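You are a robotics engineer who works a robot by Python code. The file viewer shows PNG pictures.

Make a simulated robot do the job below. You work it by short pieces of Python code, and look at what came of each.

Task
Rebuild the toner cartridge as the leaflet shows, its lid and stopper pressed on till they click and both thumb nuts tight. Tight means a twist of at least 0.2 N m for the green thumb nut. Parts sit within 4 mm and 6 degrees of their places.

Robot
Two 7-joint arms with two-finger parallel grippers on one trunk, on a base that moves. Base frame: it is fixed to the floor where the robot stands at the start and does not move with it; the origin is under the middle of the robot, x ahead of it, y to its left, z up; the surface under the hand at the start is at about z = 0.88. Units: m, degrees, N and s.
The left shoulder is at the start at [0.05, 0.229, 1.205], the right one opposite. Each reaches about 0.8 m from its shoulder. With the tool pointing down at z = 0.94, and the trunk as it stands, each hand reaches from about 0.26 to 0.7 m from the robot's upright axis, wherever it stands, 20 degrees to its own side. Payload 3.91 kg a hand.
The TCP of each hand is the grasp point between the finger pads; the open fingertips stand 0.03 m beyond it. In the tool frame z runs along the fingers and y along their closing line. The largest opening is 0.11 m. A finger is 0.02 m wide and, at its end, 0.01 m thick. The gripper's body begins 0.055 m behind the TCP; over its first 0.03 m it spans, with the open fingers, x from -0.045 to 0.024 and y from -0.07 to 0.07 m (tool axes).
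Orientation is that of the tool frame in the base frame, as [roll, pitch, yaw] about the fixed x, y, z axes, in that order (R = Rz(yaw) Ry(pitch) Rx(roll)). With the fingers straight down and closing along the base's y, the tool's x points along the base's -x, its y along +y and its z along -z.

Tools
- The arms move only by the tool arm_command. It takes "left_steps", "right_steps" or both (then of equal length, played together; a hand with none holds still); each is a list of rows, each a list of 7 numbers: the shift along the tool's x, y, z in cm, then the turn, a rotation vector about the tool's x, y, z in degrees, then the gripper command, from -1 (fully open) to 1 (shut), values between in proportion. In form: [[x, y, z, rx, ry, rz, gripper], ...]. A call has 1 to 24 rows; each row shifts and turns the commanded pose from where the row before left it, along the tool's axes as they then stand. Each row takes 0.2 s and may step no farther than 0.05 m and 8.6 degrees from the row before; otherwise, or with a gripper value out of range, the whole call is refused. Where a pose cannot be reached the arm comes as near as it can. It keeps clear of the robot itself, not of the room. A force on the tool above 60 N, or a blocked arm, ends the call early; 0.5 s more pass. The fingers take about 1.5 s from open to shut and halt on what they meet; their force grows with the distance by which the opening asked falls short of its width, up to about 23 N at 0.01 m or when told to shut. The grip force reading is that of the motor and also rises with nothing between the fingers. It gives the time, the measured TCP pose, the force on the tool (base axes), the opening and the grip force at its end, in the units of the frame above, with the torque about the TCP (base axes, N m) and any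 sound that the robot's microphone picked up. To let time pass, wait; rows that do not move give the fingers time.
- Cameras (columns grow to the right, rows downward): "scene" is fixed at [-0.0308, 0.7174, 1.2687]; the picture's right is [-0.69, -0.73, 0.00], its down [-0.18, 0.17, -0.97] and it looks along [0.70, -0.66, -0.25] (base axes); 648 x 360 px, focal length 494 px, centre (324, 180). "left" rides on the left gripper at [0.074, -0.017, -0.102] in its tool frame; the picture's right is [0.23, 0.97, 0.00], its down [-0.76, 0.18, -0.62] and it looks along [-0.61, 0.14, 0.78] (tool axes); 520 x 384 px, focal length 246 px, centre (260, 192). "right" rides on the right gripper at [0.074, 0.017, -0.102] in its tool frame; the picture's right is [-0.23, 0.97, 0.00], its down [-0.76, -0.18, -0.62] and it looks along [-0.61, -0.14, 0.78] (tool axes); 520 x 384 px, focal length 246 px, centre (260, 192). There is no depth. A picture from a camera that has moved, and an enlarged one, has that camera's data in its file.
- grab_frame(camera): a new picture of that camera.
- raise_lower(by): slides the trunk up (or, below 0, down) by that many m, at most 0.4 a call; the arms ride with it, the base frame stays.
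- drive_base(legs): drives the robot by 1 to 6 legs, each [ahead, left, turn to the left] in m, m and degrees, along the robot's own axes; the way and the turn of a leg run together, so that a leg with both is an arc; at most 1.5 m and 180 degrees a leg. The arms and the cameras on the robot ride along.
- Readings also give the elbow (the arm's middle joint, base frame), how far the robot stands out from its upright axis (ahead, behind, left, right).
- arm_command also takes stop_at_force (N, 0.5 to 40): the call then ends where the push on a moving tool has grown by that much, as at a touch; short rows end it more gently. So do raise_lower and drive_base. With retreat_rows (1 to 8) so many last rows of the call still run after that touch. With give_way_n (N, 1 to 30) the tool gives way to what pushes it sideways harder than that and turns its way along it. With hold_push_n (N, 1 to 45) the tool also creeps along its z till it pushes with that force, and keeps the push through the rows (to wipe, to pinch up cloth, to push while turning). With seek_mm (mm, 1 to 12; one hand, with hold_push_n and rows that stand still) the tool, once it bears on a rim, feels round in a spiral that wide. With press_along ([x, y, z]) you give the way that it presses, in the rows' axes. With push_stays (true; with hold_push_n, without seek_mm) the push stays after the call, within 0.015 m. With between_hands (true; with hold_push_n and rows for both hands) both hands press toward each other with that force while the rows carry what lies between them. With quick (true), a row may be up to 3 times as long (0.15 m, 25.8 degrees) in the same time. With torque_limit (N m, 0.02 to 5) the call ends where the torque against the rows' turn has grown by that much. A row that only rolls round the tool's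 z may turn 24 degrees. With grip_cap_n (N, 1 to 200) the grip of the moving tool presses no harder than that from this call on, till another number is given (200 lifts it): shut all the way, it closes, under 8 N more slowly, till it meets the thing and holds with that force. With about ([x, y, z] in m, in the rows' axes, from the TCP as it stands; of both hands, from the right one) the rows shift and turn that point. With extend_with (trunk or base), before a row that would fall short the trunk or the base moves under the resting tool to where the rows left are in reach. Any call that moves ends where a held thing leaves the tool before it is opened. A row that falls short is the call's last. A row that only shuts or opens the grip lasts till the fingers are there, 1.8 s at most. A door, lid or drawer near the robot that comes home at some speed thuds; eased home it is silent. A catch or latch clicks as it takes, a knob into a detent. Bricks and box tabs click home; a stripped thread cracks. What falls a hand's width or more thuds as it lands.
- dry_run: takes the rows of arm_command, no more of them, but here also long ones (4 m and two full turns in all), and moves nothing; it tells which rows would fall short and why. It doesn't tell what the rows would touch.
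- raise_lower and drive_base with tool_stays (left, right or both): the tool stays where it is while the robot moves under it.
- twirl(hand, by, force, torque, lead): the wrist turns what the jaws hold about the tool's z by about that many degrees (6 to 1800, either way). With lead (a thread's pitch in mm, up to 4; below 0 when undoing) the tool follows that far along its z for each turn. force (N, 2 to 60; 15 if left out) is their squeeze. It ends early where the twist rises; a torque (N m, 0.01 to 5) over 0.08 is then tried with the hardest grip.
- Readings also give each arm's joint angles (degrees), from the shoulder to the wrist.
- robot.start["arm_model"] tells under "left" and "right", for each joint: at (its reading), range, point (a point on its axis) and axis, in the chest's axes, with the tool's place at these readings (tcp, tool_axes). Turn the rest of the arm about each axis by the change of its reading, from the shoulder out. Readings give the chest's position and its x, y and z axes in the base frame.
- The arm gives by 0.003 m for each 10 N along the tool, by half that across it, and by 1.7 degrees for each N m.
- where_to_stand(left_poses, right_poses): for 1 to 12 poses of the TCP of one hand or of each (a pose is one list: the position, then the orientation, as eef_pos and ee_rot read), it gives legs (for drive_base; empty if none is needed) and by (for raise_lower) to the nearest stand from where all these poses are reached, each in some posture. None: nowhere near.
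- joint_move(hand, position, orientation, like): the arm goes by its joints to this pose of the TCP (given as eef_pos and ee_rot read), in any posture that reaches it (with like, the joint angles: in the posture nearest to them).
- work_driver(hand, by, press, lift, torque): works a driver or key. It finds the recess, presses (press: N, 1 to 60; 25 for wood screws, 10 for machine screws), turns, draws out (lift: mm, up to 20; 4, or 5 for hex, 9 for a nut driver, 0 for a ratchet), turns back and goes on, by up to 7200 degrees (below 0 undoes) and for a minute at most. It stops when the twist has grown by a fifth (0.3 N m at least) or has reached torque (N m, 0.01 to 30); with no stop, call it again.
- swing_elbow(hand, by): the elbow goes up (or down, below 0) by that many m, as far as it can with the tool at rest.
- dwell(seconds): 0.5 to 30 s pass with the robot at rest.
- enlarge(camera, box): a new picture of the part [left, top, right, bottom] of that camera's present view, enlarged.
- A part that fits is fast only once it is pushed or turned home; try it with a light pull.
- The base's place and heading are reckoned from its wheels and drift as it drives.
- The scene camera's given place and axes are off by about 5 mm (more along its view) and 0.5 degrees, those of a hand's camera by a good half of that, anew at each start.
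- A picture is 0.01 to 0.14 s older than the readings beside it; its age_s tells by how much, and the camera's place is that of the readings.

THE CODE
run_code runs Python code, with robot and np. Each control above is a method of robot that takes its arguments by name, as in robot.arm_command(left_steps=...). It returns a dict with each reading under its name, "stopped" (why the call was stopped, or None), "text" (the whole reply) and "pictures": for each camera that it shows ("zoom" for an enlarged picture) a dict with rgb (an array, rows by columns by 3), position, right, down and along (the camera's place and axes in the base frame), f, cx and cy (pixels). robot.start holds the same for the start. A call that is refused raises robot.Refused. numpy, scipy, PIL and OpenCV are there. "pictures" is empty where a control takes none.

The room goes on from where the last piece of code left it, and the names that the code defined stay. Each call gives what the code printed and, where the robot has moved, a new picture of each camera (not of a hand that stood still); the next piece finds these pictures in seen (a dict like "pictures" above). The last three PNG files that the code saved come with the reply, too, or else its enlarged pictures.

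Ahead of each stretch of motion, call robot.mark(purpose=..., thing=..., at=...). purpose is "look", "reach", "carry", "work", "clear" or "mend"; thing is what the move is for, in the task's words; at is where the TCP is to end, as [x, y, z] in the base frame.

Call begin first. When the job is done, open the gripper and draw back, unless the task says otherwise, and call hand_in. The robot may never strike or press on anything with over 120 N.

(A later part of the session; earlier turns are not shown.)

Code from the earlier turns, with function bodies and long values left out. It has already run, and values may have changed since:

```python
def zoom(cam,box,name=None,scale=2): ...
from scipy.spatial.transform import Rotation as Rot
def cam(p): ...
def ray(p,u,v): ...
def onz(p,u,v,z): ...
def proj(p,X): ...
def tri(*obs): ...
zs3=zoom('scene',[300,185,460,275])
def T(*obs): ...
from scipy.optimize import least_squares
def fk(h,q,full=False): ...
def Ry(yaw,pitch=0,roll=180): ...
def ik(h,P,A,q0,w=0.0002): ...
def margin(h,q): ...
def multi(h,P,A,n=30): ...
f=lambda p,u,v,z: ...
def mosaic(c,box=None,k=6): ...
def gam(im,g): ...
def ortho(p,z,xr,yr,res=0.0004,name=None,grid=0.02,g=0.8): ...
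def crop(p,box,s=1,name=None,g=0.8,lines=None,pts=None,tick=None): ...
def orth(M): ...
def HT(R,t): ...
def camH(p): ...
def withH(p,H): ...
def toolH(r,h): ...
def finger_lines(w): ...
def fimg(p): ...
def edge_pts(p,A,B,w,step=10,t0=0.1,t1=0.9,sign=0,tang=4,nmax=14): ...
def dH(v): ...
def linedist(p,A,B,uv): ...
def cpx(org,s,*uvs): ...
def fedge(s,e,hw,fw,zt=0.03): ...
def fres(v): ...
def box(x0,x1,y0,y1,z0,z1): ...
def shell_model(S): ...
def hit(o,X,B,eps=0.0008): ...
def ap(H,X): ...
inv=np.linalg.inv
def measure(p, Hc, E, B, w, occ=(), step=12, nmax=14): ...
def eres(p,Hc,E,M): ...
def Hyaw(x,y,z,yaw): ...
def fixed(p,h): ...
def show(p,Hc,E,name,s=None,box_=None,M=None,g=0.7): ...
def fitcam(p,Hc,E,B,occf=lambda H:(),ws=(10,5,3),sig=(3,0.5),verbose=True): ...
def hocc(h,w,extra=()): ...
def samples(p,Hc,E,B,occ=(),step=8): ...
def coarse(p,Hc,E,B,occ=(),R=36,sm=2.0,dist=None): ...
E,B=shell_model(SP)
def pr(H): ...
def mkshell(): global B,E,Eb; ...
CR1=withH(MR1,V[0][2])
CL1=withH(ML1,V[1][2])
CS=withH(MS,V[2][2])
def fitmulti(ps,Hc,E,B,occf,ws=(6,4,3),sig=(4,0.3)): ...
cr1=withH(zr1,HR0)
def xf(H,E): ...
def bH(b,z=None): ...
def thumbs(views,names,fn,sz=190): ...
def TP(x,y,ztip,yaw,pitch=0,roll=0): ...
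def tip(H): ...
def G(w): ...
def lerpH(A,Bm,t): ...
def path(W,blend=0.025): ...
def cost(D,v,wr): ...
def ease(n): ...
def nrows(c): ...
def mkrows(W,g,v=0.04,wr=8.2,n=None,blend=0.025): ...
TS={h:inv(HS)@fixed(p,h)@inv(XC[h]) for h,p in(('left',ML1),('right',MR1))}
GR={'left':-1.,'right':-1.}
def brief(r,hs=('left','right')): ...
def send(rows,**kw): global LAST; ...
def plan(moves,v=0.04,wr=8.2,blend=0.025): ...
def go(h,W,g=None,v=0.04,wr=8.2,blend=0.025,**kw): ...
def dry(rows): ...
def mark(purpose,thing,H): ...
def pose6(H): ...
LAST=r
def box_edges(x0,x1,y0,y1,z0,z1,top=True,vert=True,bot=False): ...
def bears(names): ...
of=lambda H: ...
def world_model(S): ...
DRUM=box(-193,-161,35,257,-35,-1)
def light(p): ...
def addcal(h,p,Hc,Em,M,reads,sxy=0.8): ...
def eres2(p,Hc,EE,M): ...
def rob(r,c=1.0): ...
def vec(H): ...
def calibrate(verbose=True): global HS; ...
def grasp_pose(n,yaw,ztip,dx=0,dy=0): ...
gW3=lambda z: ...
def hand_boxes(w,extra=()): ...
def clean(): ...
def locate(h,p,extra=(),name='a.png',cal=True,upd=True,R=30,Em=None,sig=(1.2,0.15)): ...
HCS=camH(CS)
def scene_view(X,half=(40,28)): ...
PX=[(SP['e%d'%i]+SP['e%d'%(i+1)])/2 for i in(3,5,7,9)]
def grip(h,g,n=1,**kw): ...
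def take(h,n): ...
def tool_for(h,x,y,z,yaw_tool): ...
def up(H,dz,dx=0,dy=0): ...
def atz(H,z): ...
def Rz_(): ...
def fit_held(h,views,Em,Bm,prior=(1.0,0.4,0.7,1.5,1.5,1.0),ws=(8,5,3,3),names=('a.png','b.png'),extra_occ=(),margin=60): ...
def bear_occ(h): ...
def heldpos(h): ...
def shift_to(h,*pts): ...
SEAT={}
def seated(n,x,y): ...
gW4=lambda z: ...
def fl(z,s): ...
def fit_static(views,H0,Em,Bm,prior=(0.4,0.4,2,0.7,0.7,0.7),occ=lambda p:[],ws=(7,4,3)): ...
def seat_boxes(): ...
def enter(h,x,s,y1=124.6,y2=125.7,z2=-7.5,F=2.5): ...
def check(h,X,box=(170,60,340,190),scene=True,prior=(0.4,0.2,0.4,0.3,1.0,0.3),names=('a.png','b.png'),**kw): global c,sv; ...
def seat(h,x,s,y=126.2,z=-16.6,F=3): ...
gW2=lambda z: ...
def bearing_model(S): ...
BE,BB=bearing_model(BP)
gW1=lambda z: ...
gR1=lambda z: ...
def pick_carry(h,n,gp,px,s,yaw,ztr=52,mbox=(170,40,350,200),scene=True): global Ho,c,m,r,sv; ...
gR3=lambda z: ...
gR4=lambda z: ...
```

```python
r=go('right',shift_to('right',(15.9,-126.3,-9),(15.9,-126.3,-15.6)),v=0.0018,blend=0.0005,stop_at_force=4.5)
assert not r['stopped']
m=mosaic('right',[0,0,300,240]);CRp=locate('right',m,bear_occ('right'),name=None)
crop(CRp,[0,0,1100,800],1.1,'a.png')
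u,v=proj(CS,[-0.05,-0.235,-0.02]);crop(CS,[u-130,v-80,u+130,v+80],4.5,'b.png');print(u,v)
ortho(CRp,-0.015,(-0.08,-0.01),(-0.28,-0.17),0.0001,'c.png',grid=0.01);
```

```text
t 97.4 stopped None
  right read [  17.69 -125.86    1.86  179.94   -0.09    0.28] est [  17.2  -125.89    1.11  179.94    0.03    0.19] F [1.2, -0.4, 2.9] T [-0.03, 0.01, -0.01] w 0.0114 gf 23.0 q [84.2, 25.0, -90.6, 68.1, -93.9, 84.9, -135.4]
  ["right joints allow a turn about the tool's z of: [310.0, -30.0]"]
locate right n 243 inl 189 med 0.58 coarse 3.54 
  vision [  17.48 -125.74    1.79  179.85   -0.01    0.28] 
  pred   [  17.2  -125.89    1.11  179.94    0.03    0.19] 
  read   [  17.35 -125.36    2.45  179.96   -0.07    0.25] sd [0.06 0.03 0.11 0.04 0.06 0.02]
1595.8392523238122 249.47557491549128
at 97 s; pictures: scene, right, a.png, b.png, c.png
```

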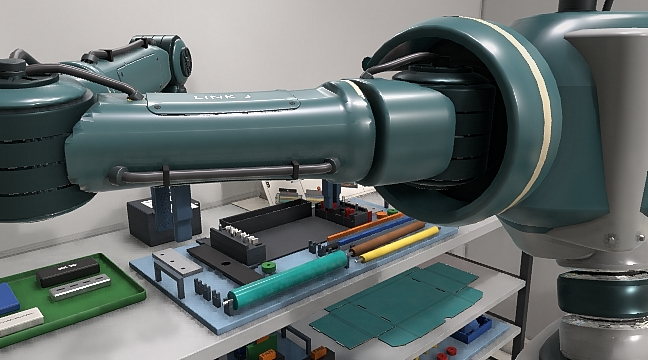

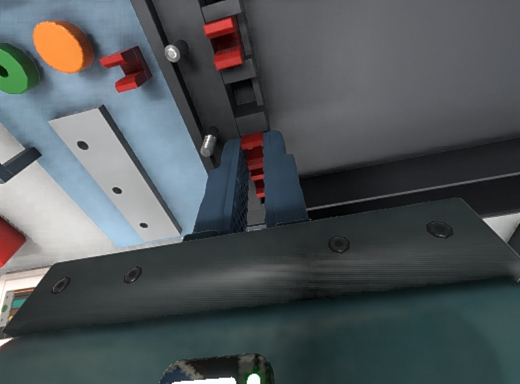

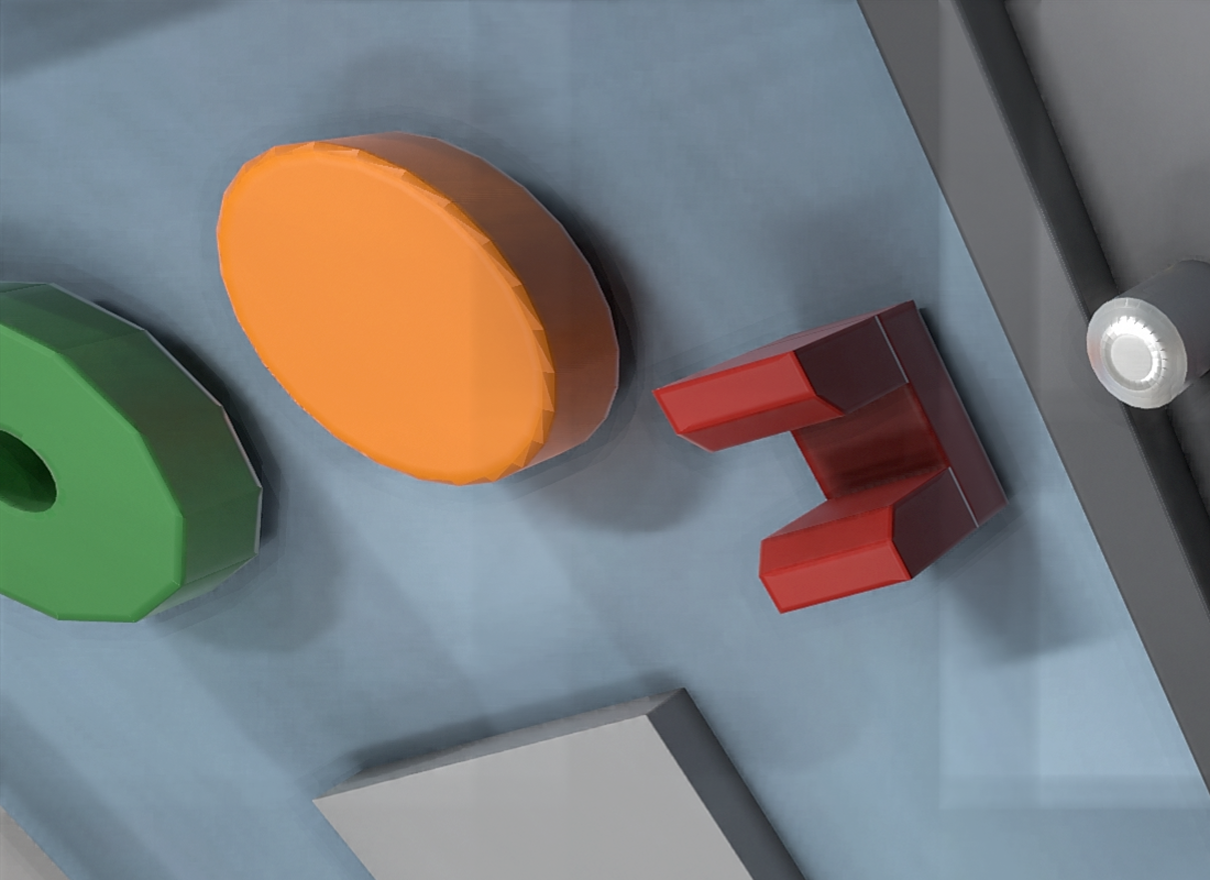

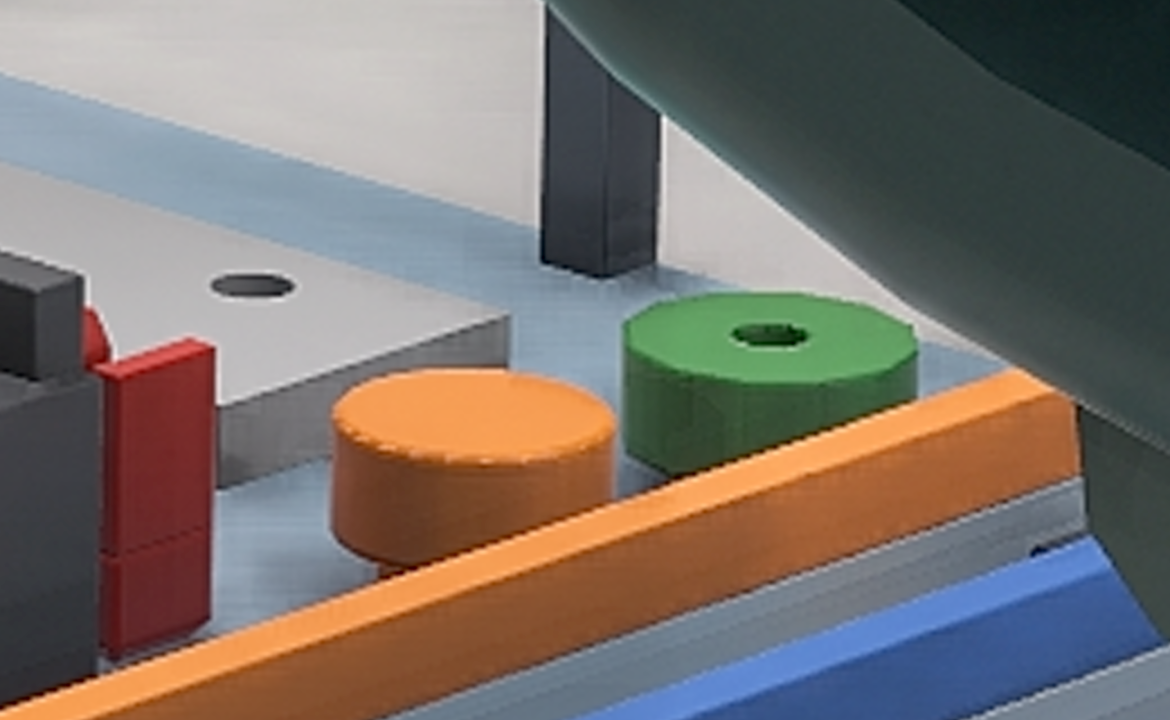

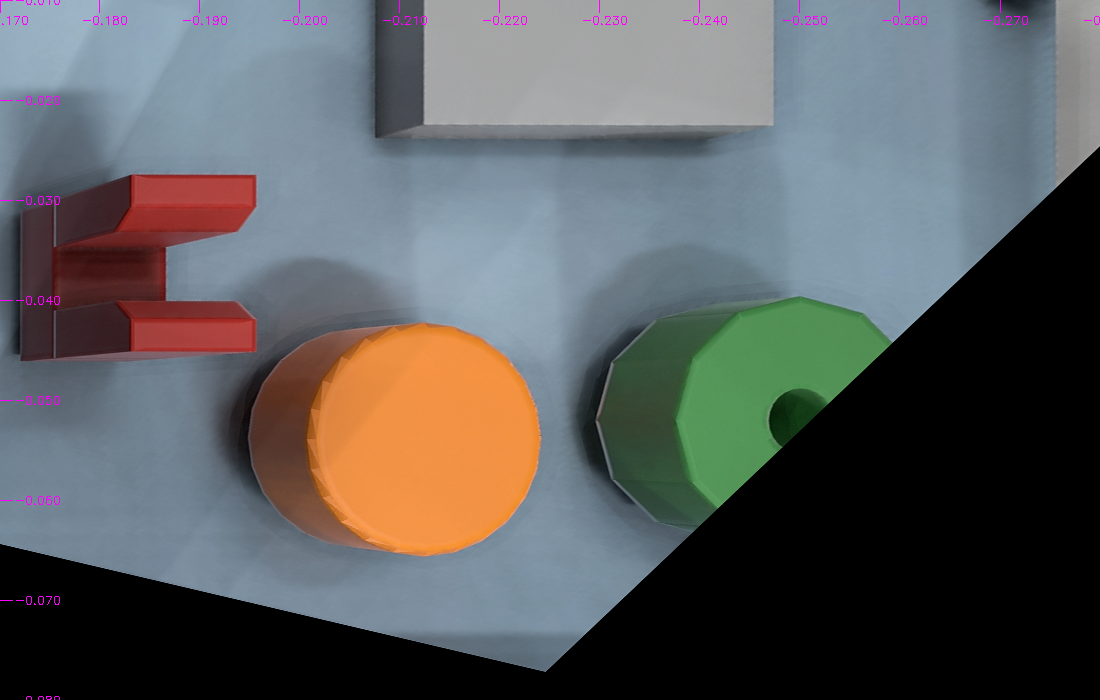

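```python
def opx(p,z,x,y): return proj(p,[x/1000,y/1000,z/1000])
ox,oy=int(1595.84-130),int(249.48-80)
print('stopper top',tri((CS,ox+473/4.5,oy+414/4.5),(CRp,*opx(CRp,-15,-53.9,-212.5))))
print('nut R top',tri((CS,ox+770/4.5,oy+335/4.5),(CRp,*opx(CRp,-15,-51.9,-250.1))))
print('plate R corner',tri((CS,ox+509/4.5,oy+315/4.5),(CRp,*opx(CRp,-15,-22.5,-247.4))),tri((CS,ox+218/4.5,oy+405/4.5),(CRp,*opx(CRp,-15,-22.5,-212.4))))
```

```text
stopper top (array([-0.054 , -0.2155, -0.0193]), [0.0, 0.0])
nut R top (array([-0.0519, -0.2569, -0.022 ]), [0.1, 0.1])
plate R corner (array([-0.0197, -0.2598, -0.0282]), [0.2, 0.2]) (array([-0.0198, -0.2215, -0.0279]), [0.2, 0.2])
at 97 s; pictures: none, as the robot has not moved
```

```python
mark("clear","red bearing",up(TS['right'],40))
r=grip('right',G(15.3));seated('R4',PX[2],-126.1);XOCC=[DRUM]+seat_boxes()
gR2=lambda z:grasp_pose('R2',180.3,z,1.2)
mark("reach","red bearing (right front)",gR2(-17))
r=go('right',[atz(TS['right'],45),gR2(45),gR2(4)],lambda t,H:G(15.3) if t<0.4 else G(18.5),v=0.03,blend=0.015)
m=mosaic('right',[170,15,400,200]);c=locate('right',m)
sv=scene_view([20,-126,5])
for n in('R3','R4'):Ho=fit_static([sv],SEAT[n],BE,BB)
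crop(sv,[100,40,380,296],3.2,'b.png',lines=xf(SEAT['R3'],BE)+xf(SEAT['R4'],BE),g=0.6);
```

```text
t 98.3 stopped None
  right read [  17.52 -127.32    1.76  179.94    0.01    0.28] est [  17.48 -125.74    1.79  179.85   -0.01    0.28] F [-0.8, -1.8, 5.7] T [-0.11, 0.06, 0.07] w 0.0158 gf 1.0 q [84.2, 25.0, -90.6, 68.0, -94.0, 85.0, -135.4]
  ["right joints allow a turn about the tool's z of: [310.0, -30.0]"]
t 100.1 stopped None
  right read [ -37.15 -187.21    4.1   180.04   -0.19   -0.02] est [ -38.01 -186.65    4.    180.3    -0.      0.  ] F [0.1, 0.6, -0.7] T [0.01, -0.01, -0.02] w 0.0184 gf 0.0 q [83.5, 41.1, -90.3, 87.8, -94.6, 85.0, -131.9]
  ["right joints allow a turn about the tool's z of: [300.0, -40.0]"]
locate right n 194 inl 166 med 0.67 coarse 5.09 
  vision [ -38.11 -187.58    3.27  180.11   -0.08   -0.05] 
  pred   [ -38.01 -186.65    4.    180.3    -0.      0.  ] 
  read   [ -37.28 -187.83    4.48  180.07   -0.18   -0.01] sd [0.07 0.08 0.1  0.08 0.08 0.05]
static [  39.04 -126.12  -17.11    0.13    0.15    0.  ] sd [0.33 0.31 0.25 0.61 0.59 0.64] n [(39, 32)]
static [  15.9  -126.21  -16.72   -0.04   -0.16    0.02] sd [0.32 0.31 0.25 0.61 0.58 0.64] n [(36, 34)]
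at 100 s; pictures: scene, right, a.png, b.png
```

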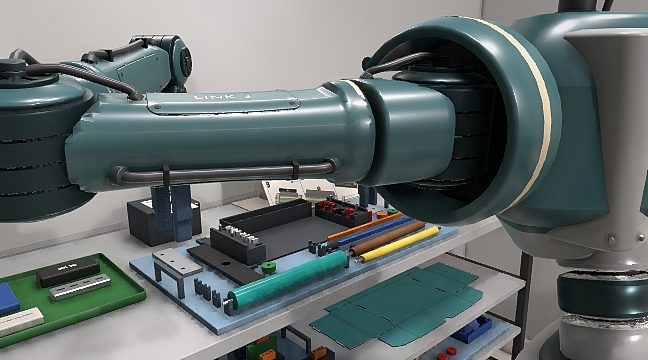

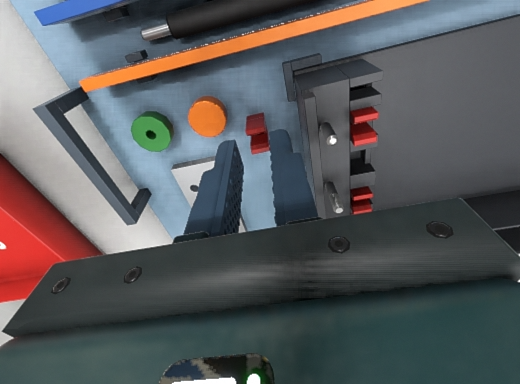

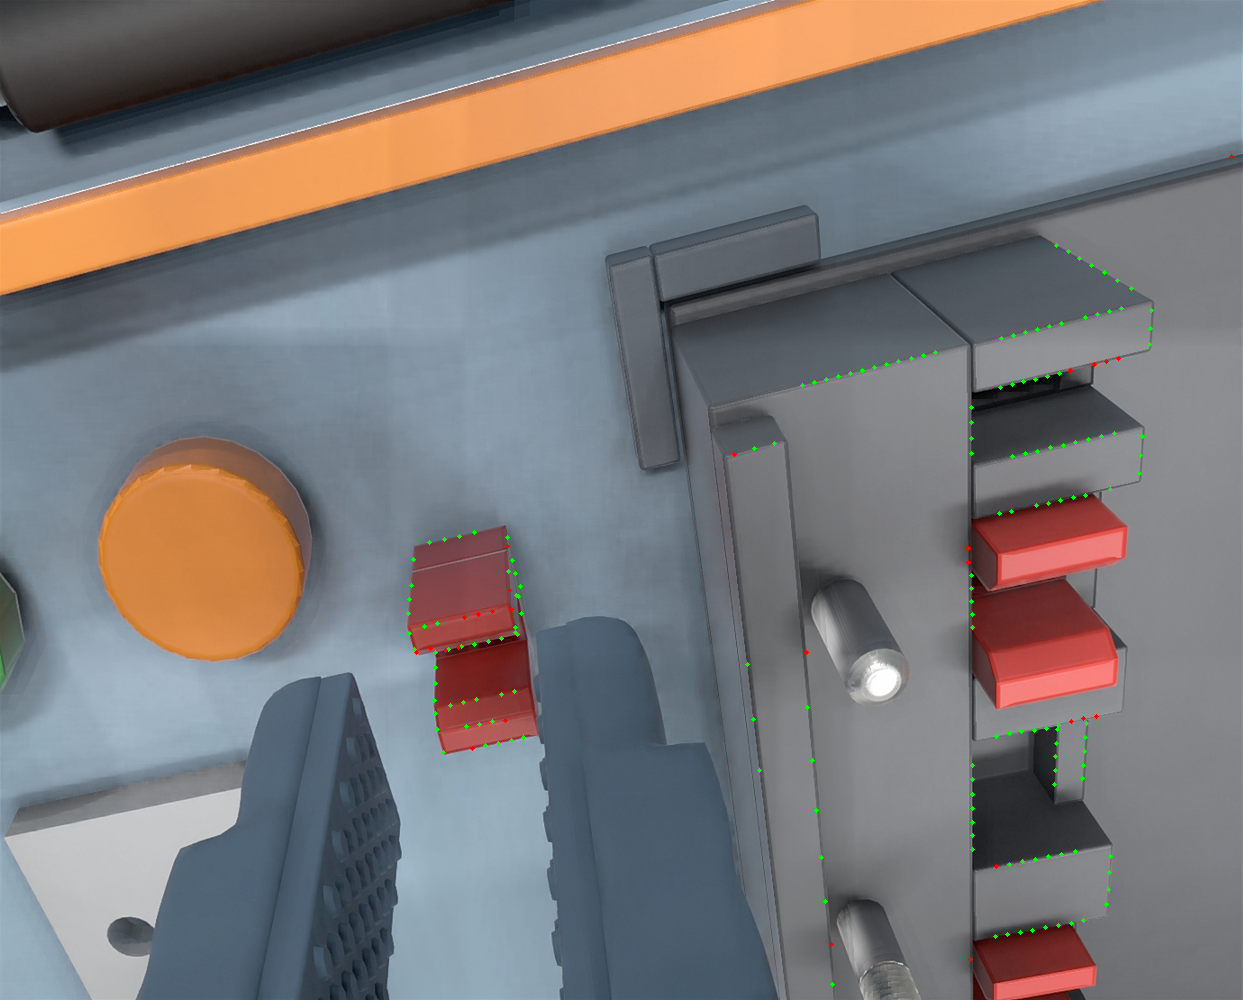

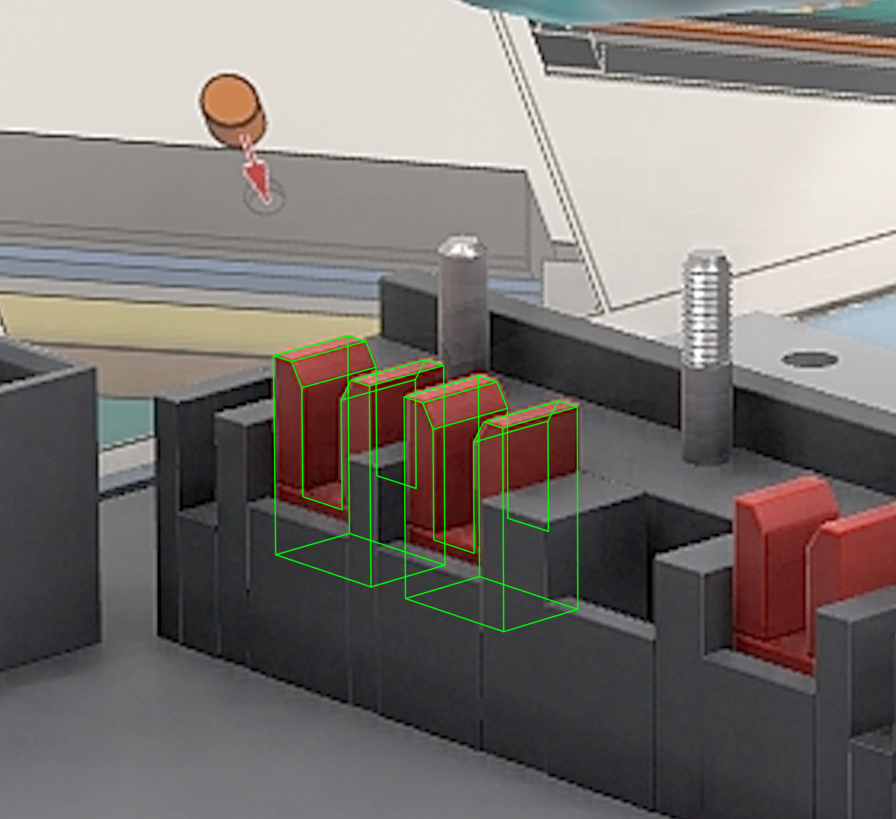

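```python
CRq=c
gR2=lambda z:grasp_pose('R2',180.3,z+0.7,1.2)
pick_carry('right','R2',gR2,PX[1],-1,180,ztr=58,mbox=(180,20,350,200))
```

```text
t 101.3 stopped None
  right read [ -37.78 -186.13  -16.4   180.54   -0.19   -0.02] est [ -38.01 -186.65  -16.3   180.3     0.      0.  ] F [0.7, 0.5, 0.6] T [-0.01, -0.02, -0.01] w 0.0184 gf 0.0 q [81.6, 40.6, -91.1, 87.1, -95.9, 83.0, -132.4]
  ["right joints allow a turn about the tool's z of: [300.0, -40.0]"]
held [ -1.2    0.    48.88 180.     0.   180.  ]
t 101.9 stopped None
  right read [ -37.78 -186.08  -16.3   180.54   -0.29   -0.02] est [ -38.01 -186.65  -16.3   180.3     0.      0.  ] F [0.4, -0.3, 0.3] T [0.0, 0.0, -0.01] w 0.0115 gf 22.9 q [81.6, 40.6, -91.0, 87.2, -95.9, 83.0, -132.4]
  ["right joints allow a turn about the tool's z of: [300.0, -40.0]"]
t 103.5 stopped None
  right read [ -13.45 -123.92   23.57  179.94   -0.19   -0.12] est [ -14.27 -124.4    22.88  180.      0.      0.  ] F [-0.1, -0.3, 0.1] T [-0.03, -0.01, 0.0] w 0.0114 gf 22.4 q [86.6, 29.3, -90.5, 78.7, -92.3, 87.3, -129.3]
  ["right joints allow a turn about the tool's z of: [300.0, -40.0]"]
locate right n 110 inl 95 med 0.59 coarse 2.88 
  vision [ -14.02 -123.18   23.56  180.     -0.11   -0.26] 
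  pred   [ -14.27 -124.4    22.88  180.      0.      0.  ] 
  read   [ -13.45 -123.46   24.05  180.05   -0.19   -0.14] sd [0.08 0.14 0.19 0.12 0.09 0.08]
held dv [-0.86 -0.26 -0.46 -0.02  0.25  0.05] sd [0.12 0.09 0.21 0.27 0.18 0.25] n [(94, 75), (25, 23)] 
  in shell frame [ -12.04 -123.41    5.13    0.13    0.51   -0.05]
at 104 s; pictures: scene, right, c.png, a.png, b.png
```

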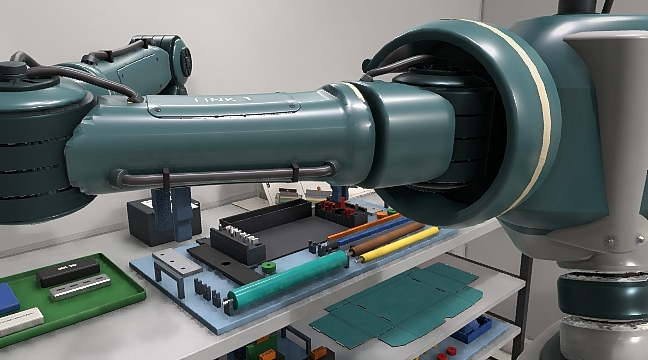

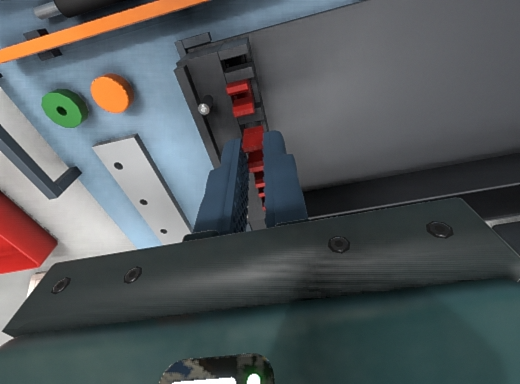

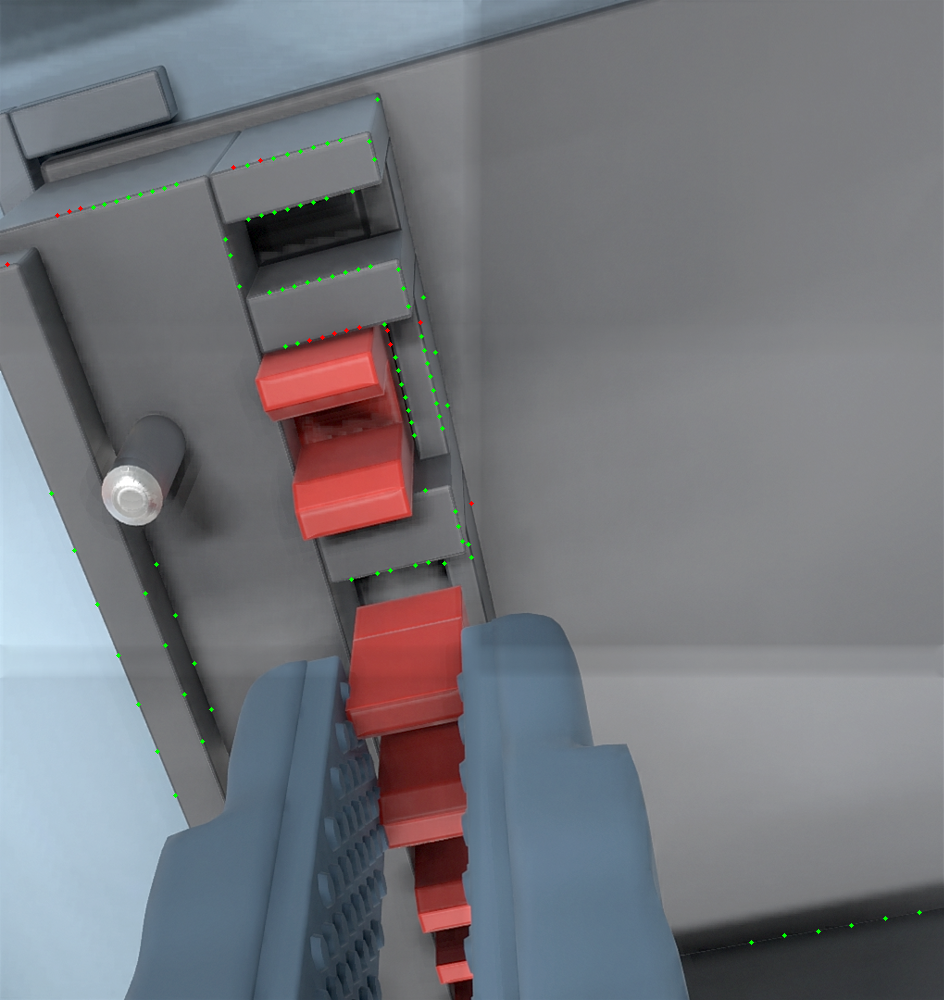

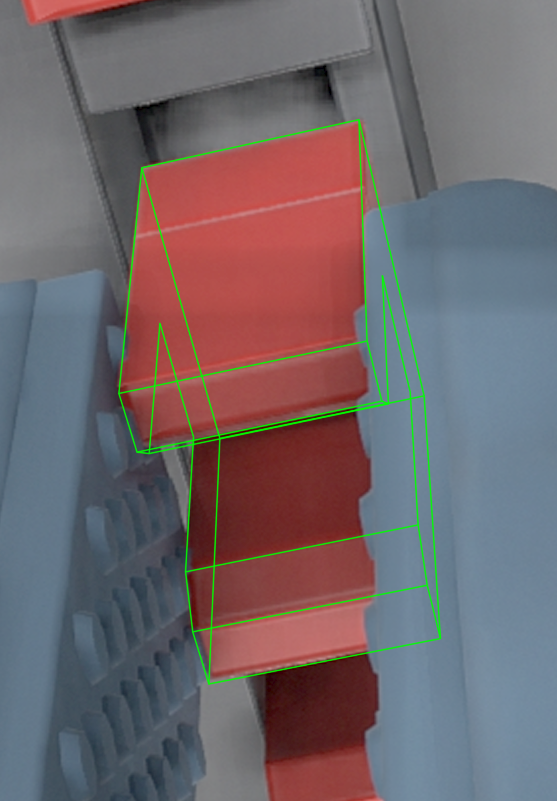

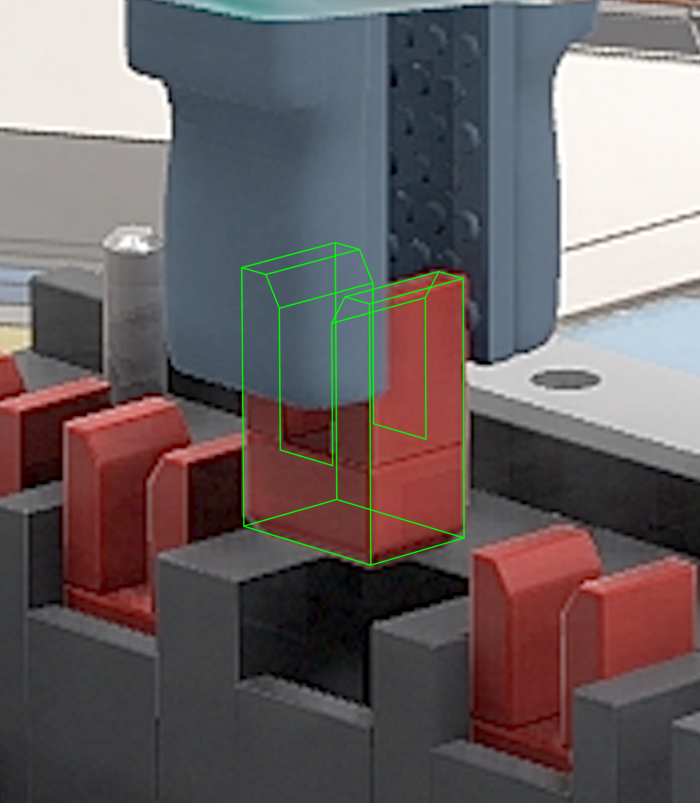

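```python
print(LAST['chest position'],LAST['trunk travel left (down, up)'])
r=go('right',shift_to('right',(PX[1],-124.6,1.5)),v=0.002,stop_at_force=4)
Ho=check('right',[PX[1],-126,10],box=(190,50,360,185),names=('a.png',None),prior=(0.5,0.2,0.6,0.3,1.5,0.3))
```

```text
[0.1628, 0.1301, 1.2028] [-0.424, 0.079]
t 104.4 stopped None
  right read [ -15.53 -125.06   18.47  179.94   -0.19   -0.12] est [ -15.05 -124.38   19.93  180.     -0.11   -0.26] F [0.4, 0.0, 0.6] T [-0.02, 0.01, 0.01] w 0.0114 gf 23.1 q [86.1, 29.7, -90.7, 79.2, -92.7, 86.8, -129.2]
  ["right joints allow a turn about the tool's z of: [300.0, -40.0]"]
locate right n 85 inl 75 med 0.4 coarse 2.72 
  vision [ -15.74 -124.79   18.87  179.98   -0.05   -0.17] 
  pred   [ -15.05 -124.38   19.93  180.     -0.11   -0.26] 
  read   [ -14.89 -125.01   19.43  180.04   -0.12   -0.17] sd [0.12 0.14 0.24 0.12 0.15 0.09]
held dv [-0.07  0.01  0.19 -0.09  0.05  0.08] sd [0.11 0.07 0.2  0.22 0.16 0.21] n [(104, 81), (24, 23)] 
  in shell frame [ -13.66 -125.02    0.25    0.17    0.46   -0.15]
at 104 s; pictures: scene, right, a.png
```

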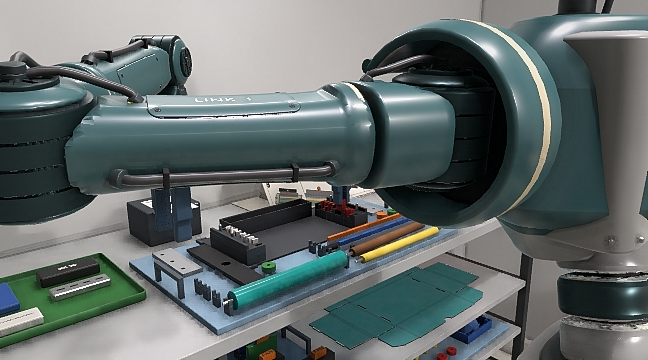

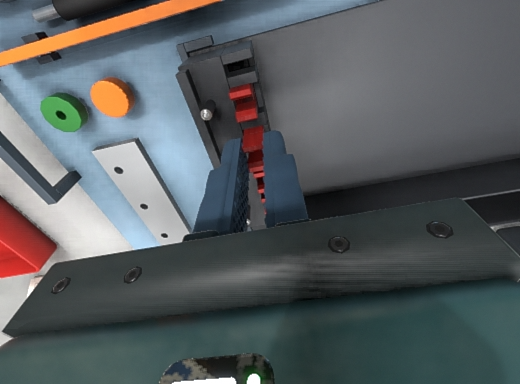

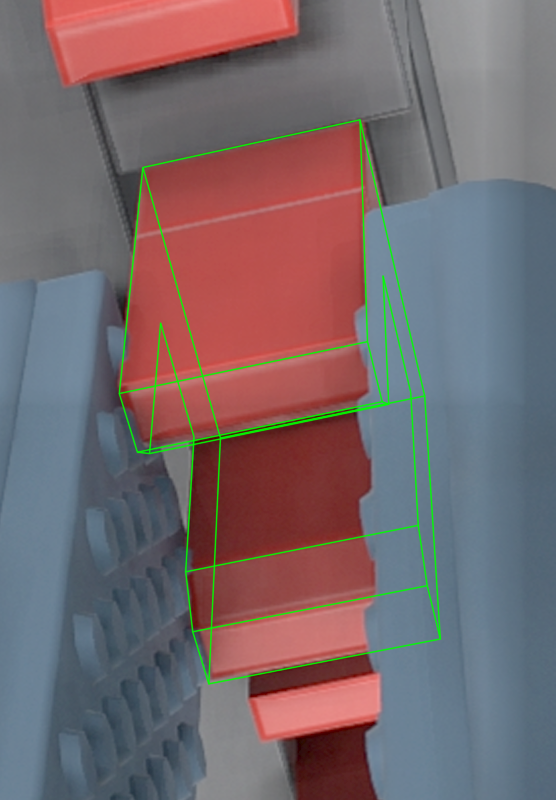

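```python
def explicit(h,W):
    rows=[];prev=TS[h]
    for H in W:
        d=inv(prev)@H;prev=H;rows.append([float(x) for x in np.r_[d[:3,3]*100,np.degrees(Rot.from_matrix(d[:3,:3]).as_rotvec()),GR[h]]])
    return {h:rows}
r=send(explicit('right',shift_to('right',(-13.05,-125.0,0.35),(-13.05,-125.0,0.0),(-13.05,-125.0,-1),(-13.1,-125.2,-2.5),(-13.2,-125.4,-4.2),(-13.2,-125.7,-6),(-13.2,-125.9,-7.3))),stop_at_force=4.5)
Ho=check('right',[PX[1],-126,5],box=(190,50,360,185),names=('a.png',None))
```

```text
t 106.2 stopped None
  right read [ -14.01 -126.19   12.37  179.94   -0.09   -0.12] est [ -15.28 -125.67   11.32  179.98   -0.05   -0.17] F [0.2, 0.2, 0.0] T [-0.03, -0.04, -0.04] w 0.0114 gf 23.2 q [85.5, 29.6, -90.9, 78.8, -93.1, 86.1, -129.5]
  ["right joints allow a turn about the tool's z of: [300.0, -40.0]"]
locate right n 94 inl 71 med 0.45 coarse 2.82 
  vision [ -14.91 -125.62   12.11  179.96   -0.01   -0.16] 
  pred   [ -15.28 -125.67   11.32  179.98   -0.05   -0.17] 
  read   [ -14.88 -125.78   13.3   180.01   -0.05   -0.16] sd [0.1  0.13 0.19 0.13 0.14 0.09]
held dv [ 0.34  0.05 -0.19  0.01  0.52 -0.01] sd [0.18 0.08 0.2  0.23 0.29 0.21] n [(88, 70), (21, 19)] 
  in shell frame [ -13.17 -125.82   -6.32    0.12    0.97   -0.16]
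at 106 s; pictures: scene, right, a.png
```

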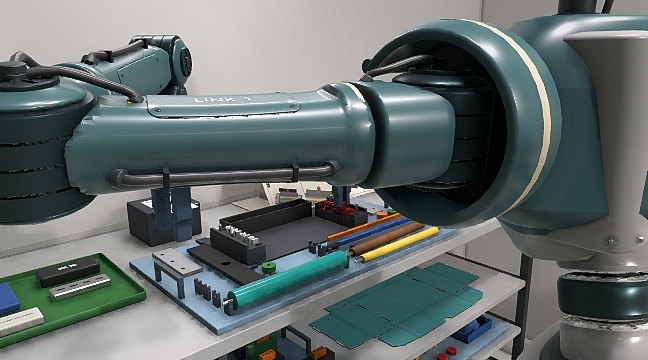

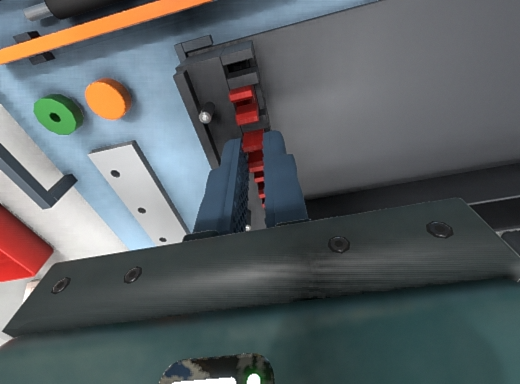

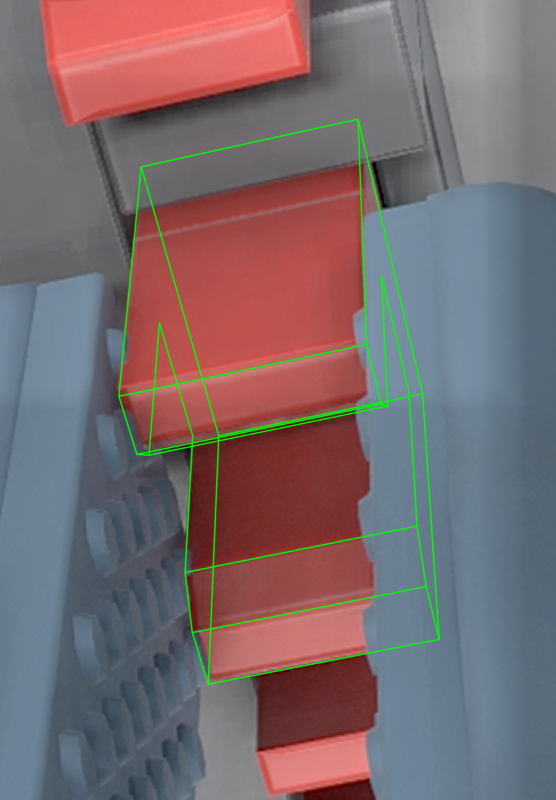

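```python
r=go('right',shift_to('right',(-13.2,-126.25,-8.5),(-13.2,-126.25,-15.9)),v=0.0018,blend=0.0005,stop_at_force=4.5)
assert not r['stopped']
mark("clear","red bearing",up(TS['right'],40))
r=grip('right',G(15.0));seated('R2',PX[1],-126.1);XOCC=[DRUM]+seat_boxes()
cz3=withH(zs3,HCS)
def blade_model(S):
    t,L,H,hc=S['t']/2,S['L']/2,S['H'],S['hc']
    Ee=[]
    for y0,y1 in((-L,-L/2),(-L/2,0),(0,L/2),(L/2,L)):
        for s in(-1,1): Ee+=[(np.array([s*t,y0,H])/1000,np.array([s*t,y1,H])/1000),(np.array([s*t,y0,H-hc])/1000,np.array([s*t,y1,H-hc])/1000)]
    for s in(-1,1):
        Ee.append((np.array([-t,s*L,H])/1000,np.array([t,s*L,H])/1000))
        for a in(-1,1):Ee.append((np.array([a*t,s*L,H-hc])/1000,np.array([a*t,s*L,H])/1000))
    return Ee,[box(-t,t,-L,L,0,H)]
LP=dict(t=6.,L=260.,H=25.,hc=8.)
BL={'or':[-89.5,-142.5,0],'bl':[-122,-142.5,0]}
LE,LB=blade_model(LP)
Ew=xf(bH(BL['or']),LE)+xf(bH(BL['bl']),LE)
show(CR1,camH(CR1),Ew,'a.png');show(zs3,HCS,Ew,'b.png');show(CL1,camH(CL1),Ew,'c.png',box_=[0,300,600,750])
```

```text
t 107.8 stopped None
  right read [ -15.07 -125.86    3.97  179.94   -0.19   -0.02] est [ -14.94 -126.05    2.53  179.96   -0.01   -0.16] F [0.1, 0.2, -0.3] T [0.0, -0.04, 0.01] w 0.0114 gf 22.7 q [84.7, 29.7, -91.2, 78.8, -93.7, 85.2, -129.5]
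  ["right joints allow a turn about the tool's z of: [300.0, -40.0]"]
t 108.6 stopped None
  right read [ -15.37 -126.07    3.57  179.94   -0.19   -0.02] est [ -14.94 -126.05    2.53  179.96   -0.01   -0.16] F [-0.5, 0.3, -0.9] T [-0.01, -0.03, 0.0] w 0.0154 gf 0.0 q [84.6, 29.8, -91.3, 78.8, -93.7, 85.1, -129.5]
  ["right joints allow a turn about the tool's z of: [300.0, -40.0]"]
at 109 s; pictures: scene, right, a.png, b.png, c.png
```

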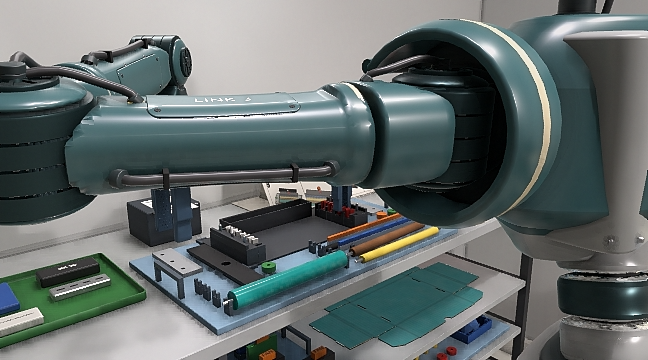

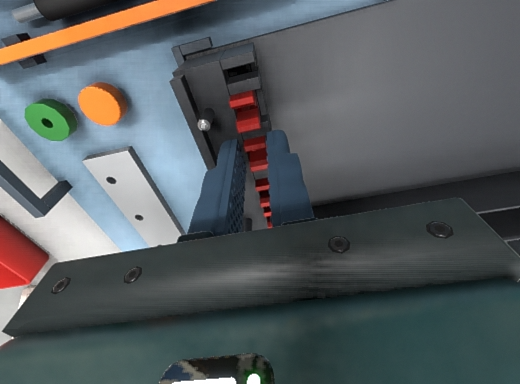

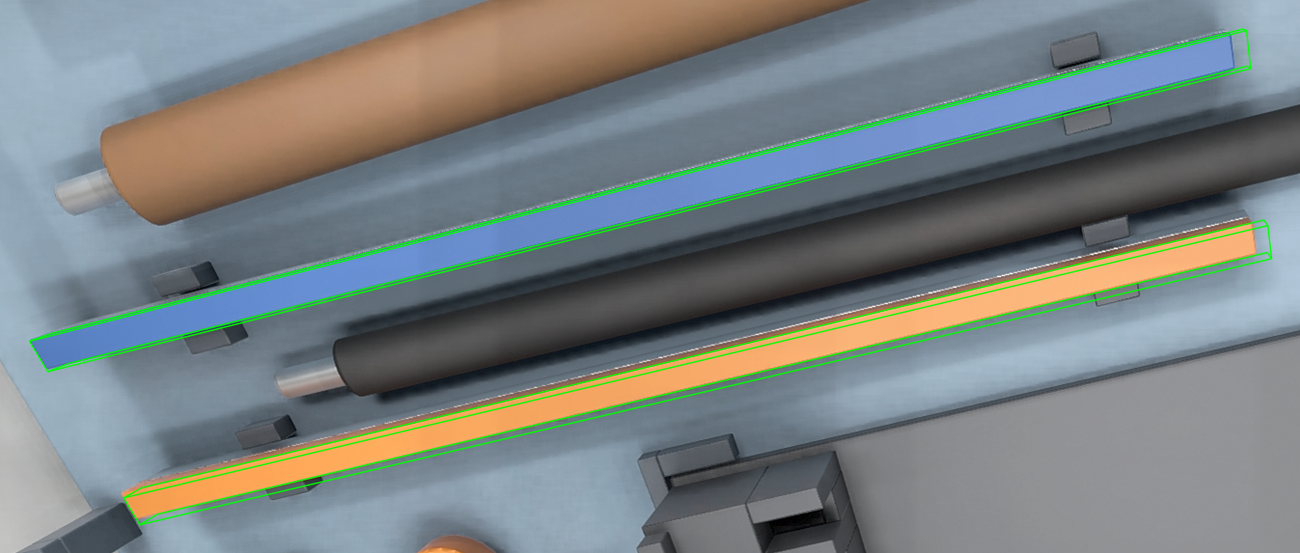

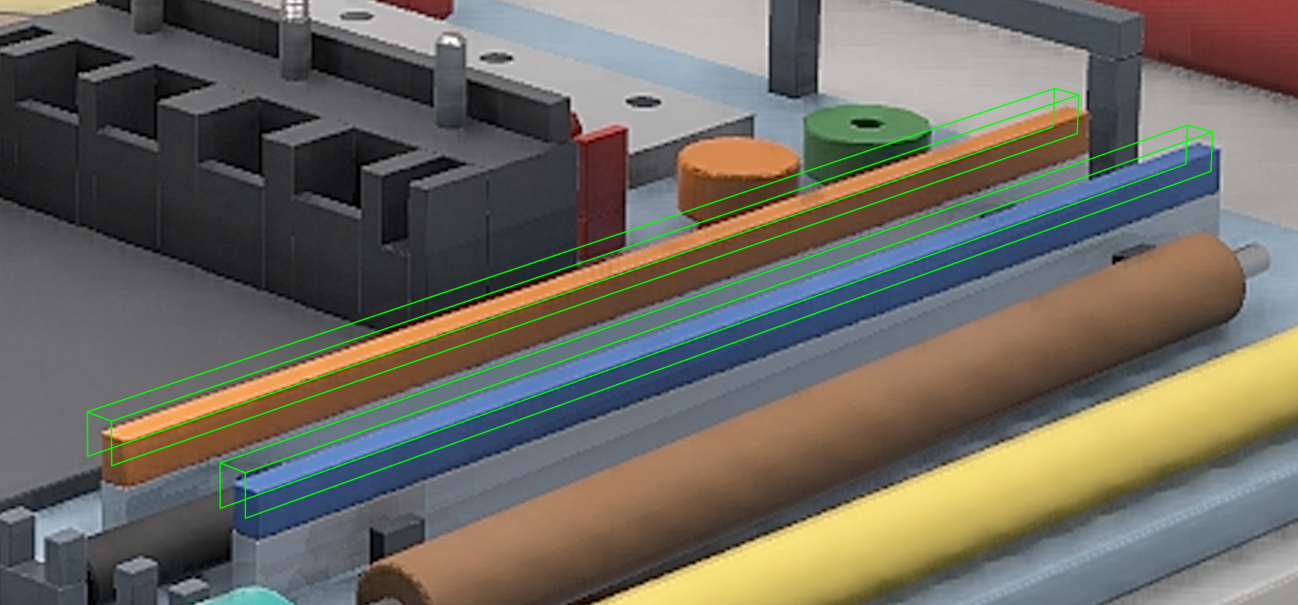

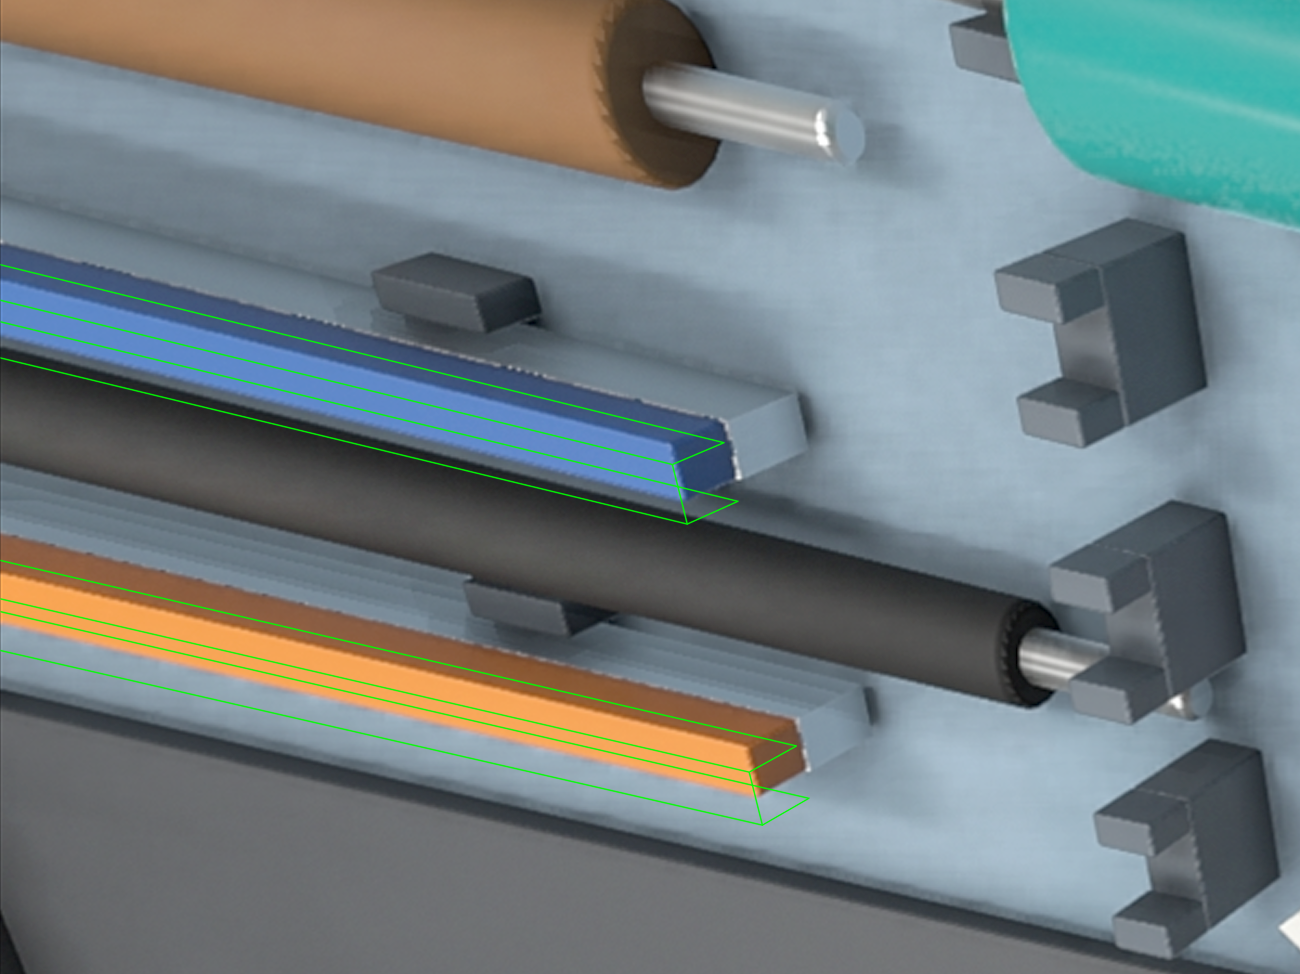

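```python
LP.update(H=22.,L=259.5);BL={'or':[-90.2,-144.5,0],'bl':[-122.2,-144.3,0]}
def fit_generic(x0,prior,modelf,views,occ,ws=(8,5,3,3),step=14):
    # modelf(x,view)->(edges,boxes) in the shell frame
    x=np.array(x0,float);prior=np.array(prior,float)
    for w in ws:
        Ms=[]
        for v,h in views:
            Em,Bm=modelf(x,v);Ms.append(measure(v,camH(v),Em,list(Bm)+occ,w,hocc(h[0],h[1])(camH(v)) if h else [],step=step))
        def res(x):
            r=[(x-x0)/prior]
            for (v,h),M in zip(views,Ms):
                if len(M): r.append(rob(eres(v,camH(v),modelf(x,v)[0],M),max(1,w/4))/1.5)
            return np.concatenate(r)
        s=least_squares(res,x);x=s.x
    print(x.round(2),'\n sd',np.sqrt(np.diag(inv(s.jac.T@s.jac))).round(2),[(len(M),int((abs(eres(v,camH(v),modelf(x,v)[0],M))<1.5).sum()) if len(M) else 0) for (v,h),M in zip(views,Ms)])
    return x
def aabb(H,Bs): 
    out=[]
    for lo,hi in Bs:
        c=(lo+hi)/2;c2=ap(H,c);e=(hi-lo)/2;out.append((c2-e+0.0003,c2+e-0.0003))
    return out
def mblades(x,v):
    Ee,Bb=blade_model(dict(t=x[0],L=x[1],H=x[2],hc=x[3]));return xf(bH(x[4:7]),Ee)+xf(bH(x[7:10]),Ee),aabb(bH(x[4:7]),Bb)+aabb(bH(x[7:10]),Bb)
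R110=('right',0.11);L110=('left',0.11)
xb=fit_generic([6,259.5,22,8,*BL['or'],*BL['bl']],[1,3,3,2,3,3,1,3,3,1],mblades,[(CR1,R110),(CL1,L110),(cz3,None),(cr1,R110),(CRq,('right',0.018))],B)
LP=dict(t=xb[0],L=xb[1],H=xb[2],hc=xb[3]);BL={'or':xb[4:7],'bl':xb[7:10]};LE,LB=blade_model(LP)
def cyl_edges(r,y0,y1,o,nseg=4,ends=(-1,1),zc=0):
    d=np.array([o[0],o[2]-zc]);D=np.linalg.norm(d);a=np.arctan2(d[1],d[0]);b=np.arccos(min(1,r/D));Ee=[]
    ys=np.linspace(y0,y1,nseg+1)
    for s in(-1,1):
        p=r*np.array([np.cos(a+s*b),np.sin(a+s*b)])
        Ee+=[(np.array([p[0],u,p[1]+zc]),np.array([p[0],w,p[1]+zc])) for u,w in zip(ys,ys[1:])]
    for e in ends:
        y=y0 if e<0 else y1;an=np.linspace(a-b*0.8,a+b*0.8,6);rr=r/np.cos((an[1]-an[0])/2)**0.7
        if (o[1]-y)*e>0: an=an+np.pi
        Ee+=[(np.array([rr*np.cos(u),y,rr*np.sin(u)+zc]),np.array([rr*np.cos(w),y,rr*np.sin(w)+zc])) for u,w in zip(an,an[1:])]
    return Ee
def roller_edges(H,R,L,La,o,ra=0.003):
    o=ap(inv(H),o);Ee=cyl_edges(R,-L/2,L/2,o,6)+cyl_edges(ra,L/2,La/2,o,1,ends=(1,))+cyl_edges(ra,-La/2,-L/2,o,1,ends=(-1,))
    return xf(H,Ee)
def mroll(x,v):
    H=Hyaw(x[0]/1000,x[1]/1000,x[2]/1000,x[3]);R=x[4]/1000
    return roller_edges(H,R,x[5]/1000,x[6]/1000,v['position']),[box(x[0]-x[4]*0.6,x[0]+x[4]*0.6,x[1]-x[5]/2+1,x[1]+x[5]/2-1,x[2]-x[4]*0.6,x[2]+x[4]*0.6)]
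RO={'black':[-103.5,-106,-29,0,6,228,260],'brown':[-151.5,-131,-26,-1,9,228,260],'yellow':[-187,-127,-27,0,8,228,260],'green':[-178.3,145,-17.5,0,15,228,260]}
Ew=lambda v:mblades(xb,v)[0]+sum([mroll(np.array(x,float),v)[0] for x in RO.values()],[])
show(CR1,camH(CR1),Ew(CR1),'a.png',box_=[300,0,2100,650]);show(CL1,camH(CL1),Ew(CL1),'b.png',box_=[0,0,1700,750]);show(cr1,camH(cr1),Ew(cr1),'c.png',box_=[0,0,520,300])
```

```text
[   5.68  260.23   20.73    8.31  -90.15 -145.24    0.   -122.18 -145.24    0.04] 
 sd [0.03 0.2  0.09 0.14 0.03 0.14 0.02 0.03 0.13 0.02] [(305, 269), (91, 90), (103, 102), (80, 80), (31, 15)]
at 109 s; pictures: a.png, b.png, c.png
```

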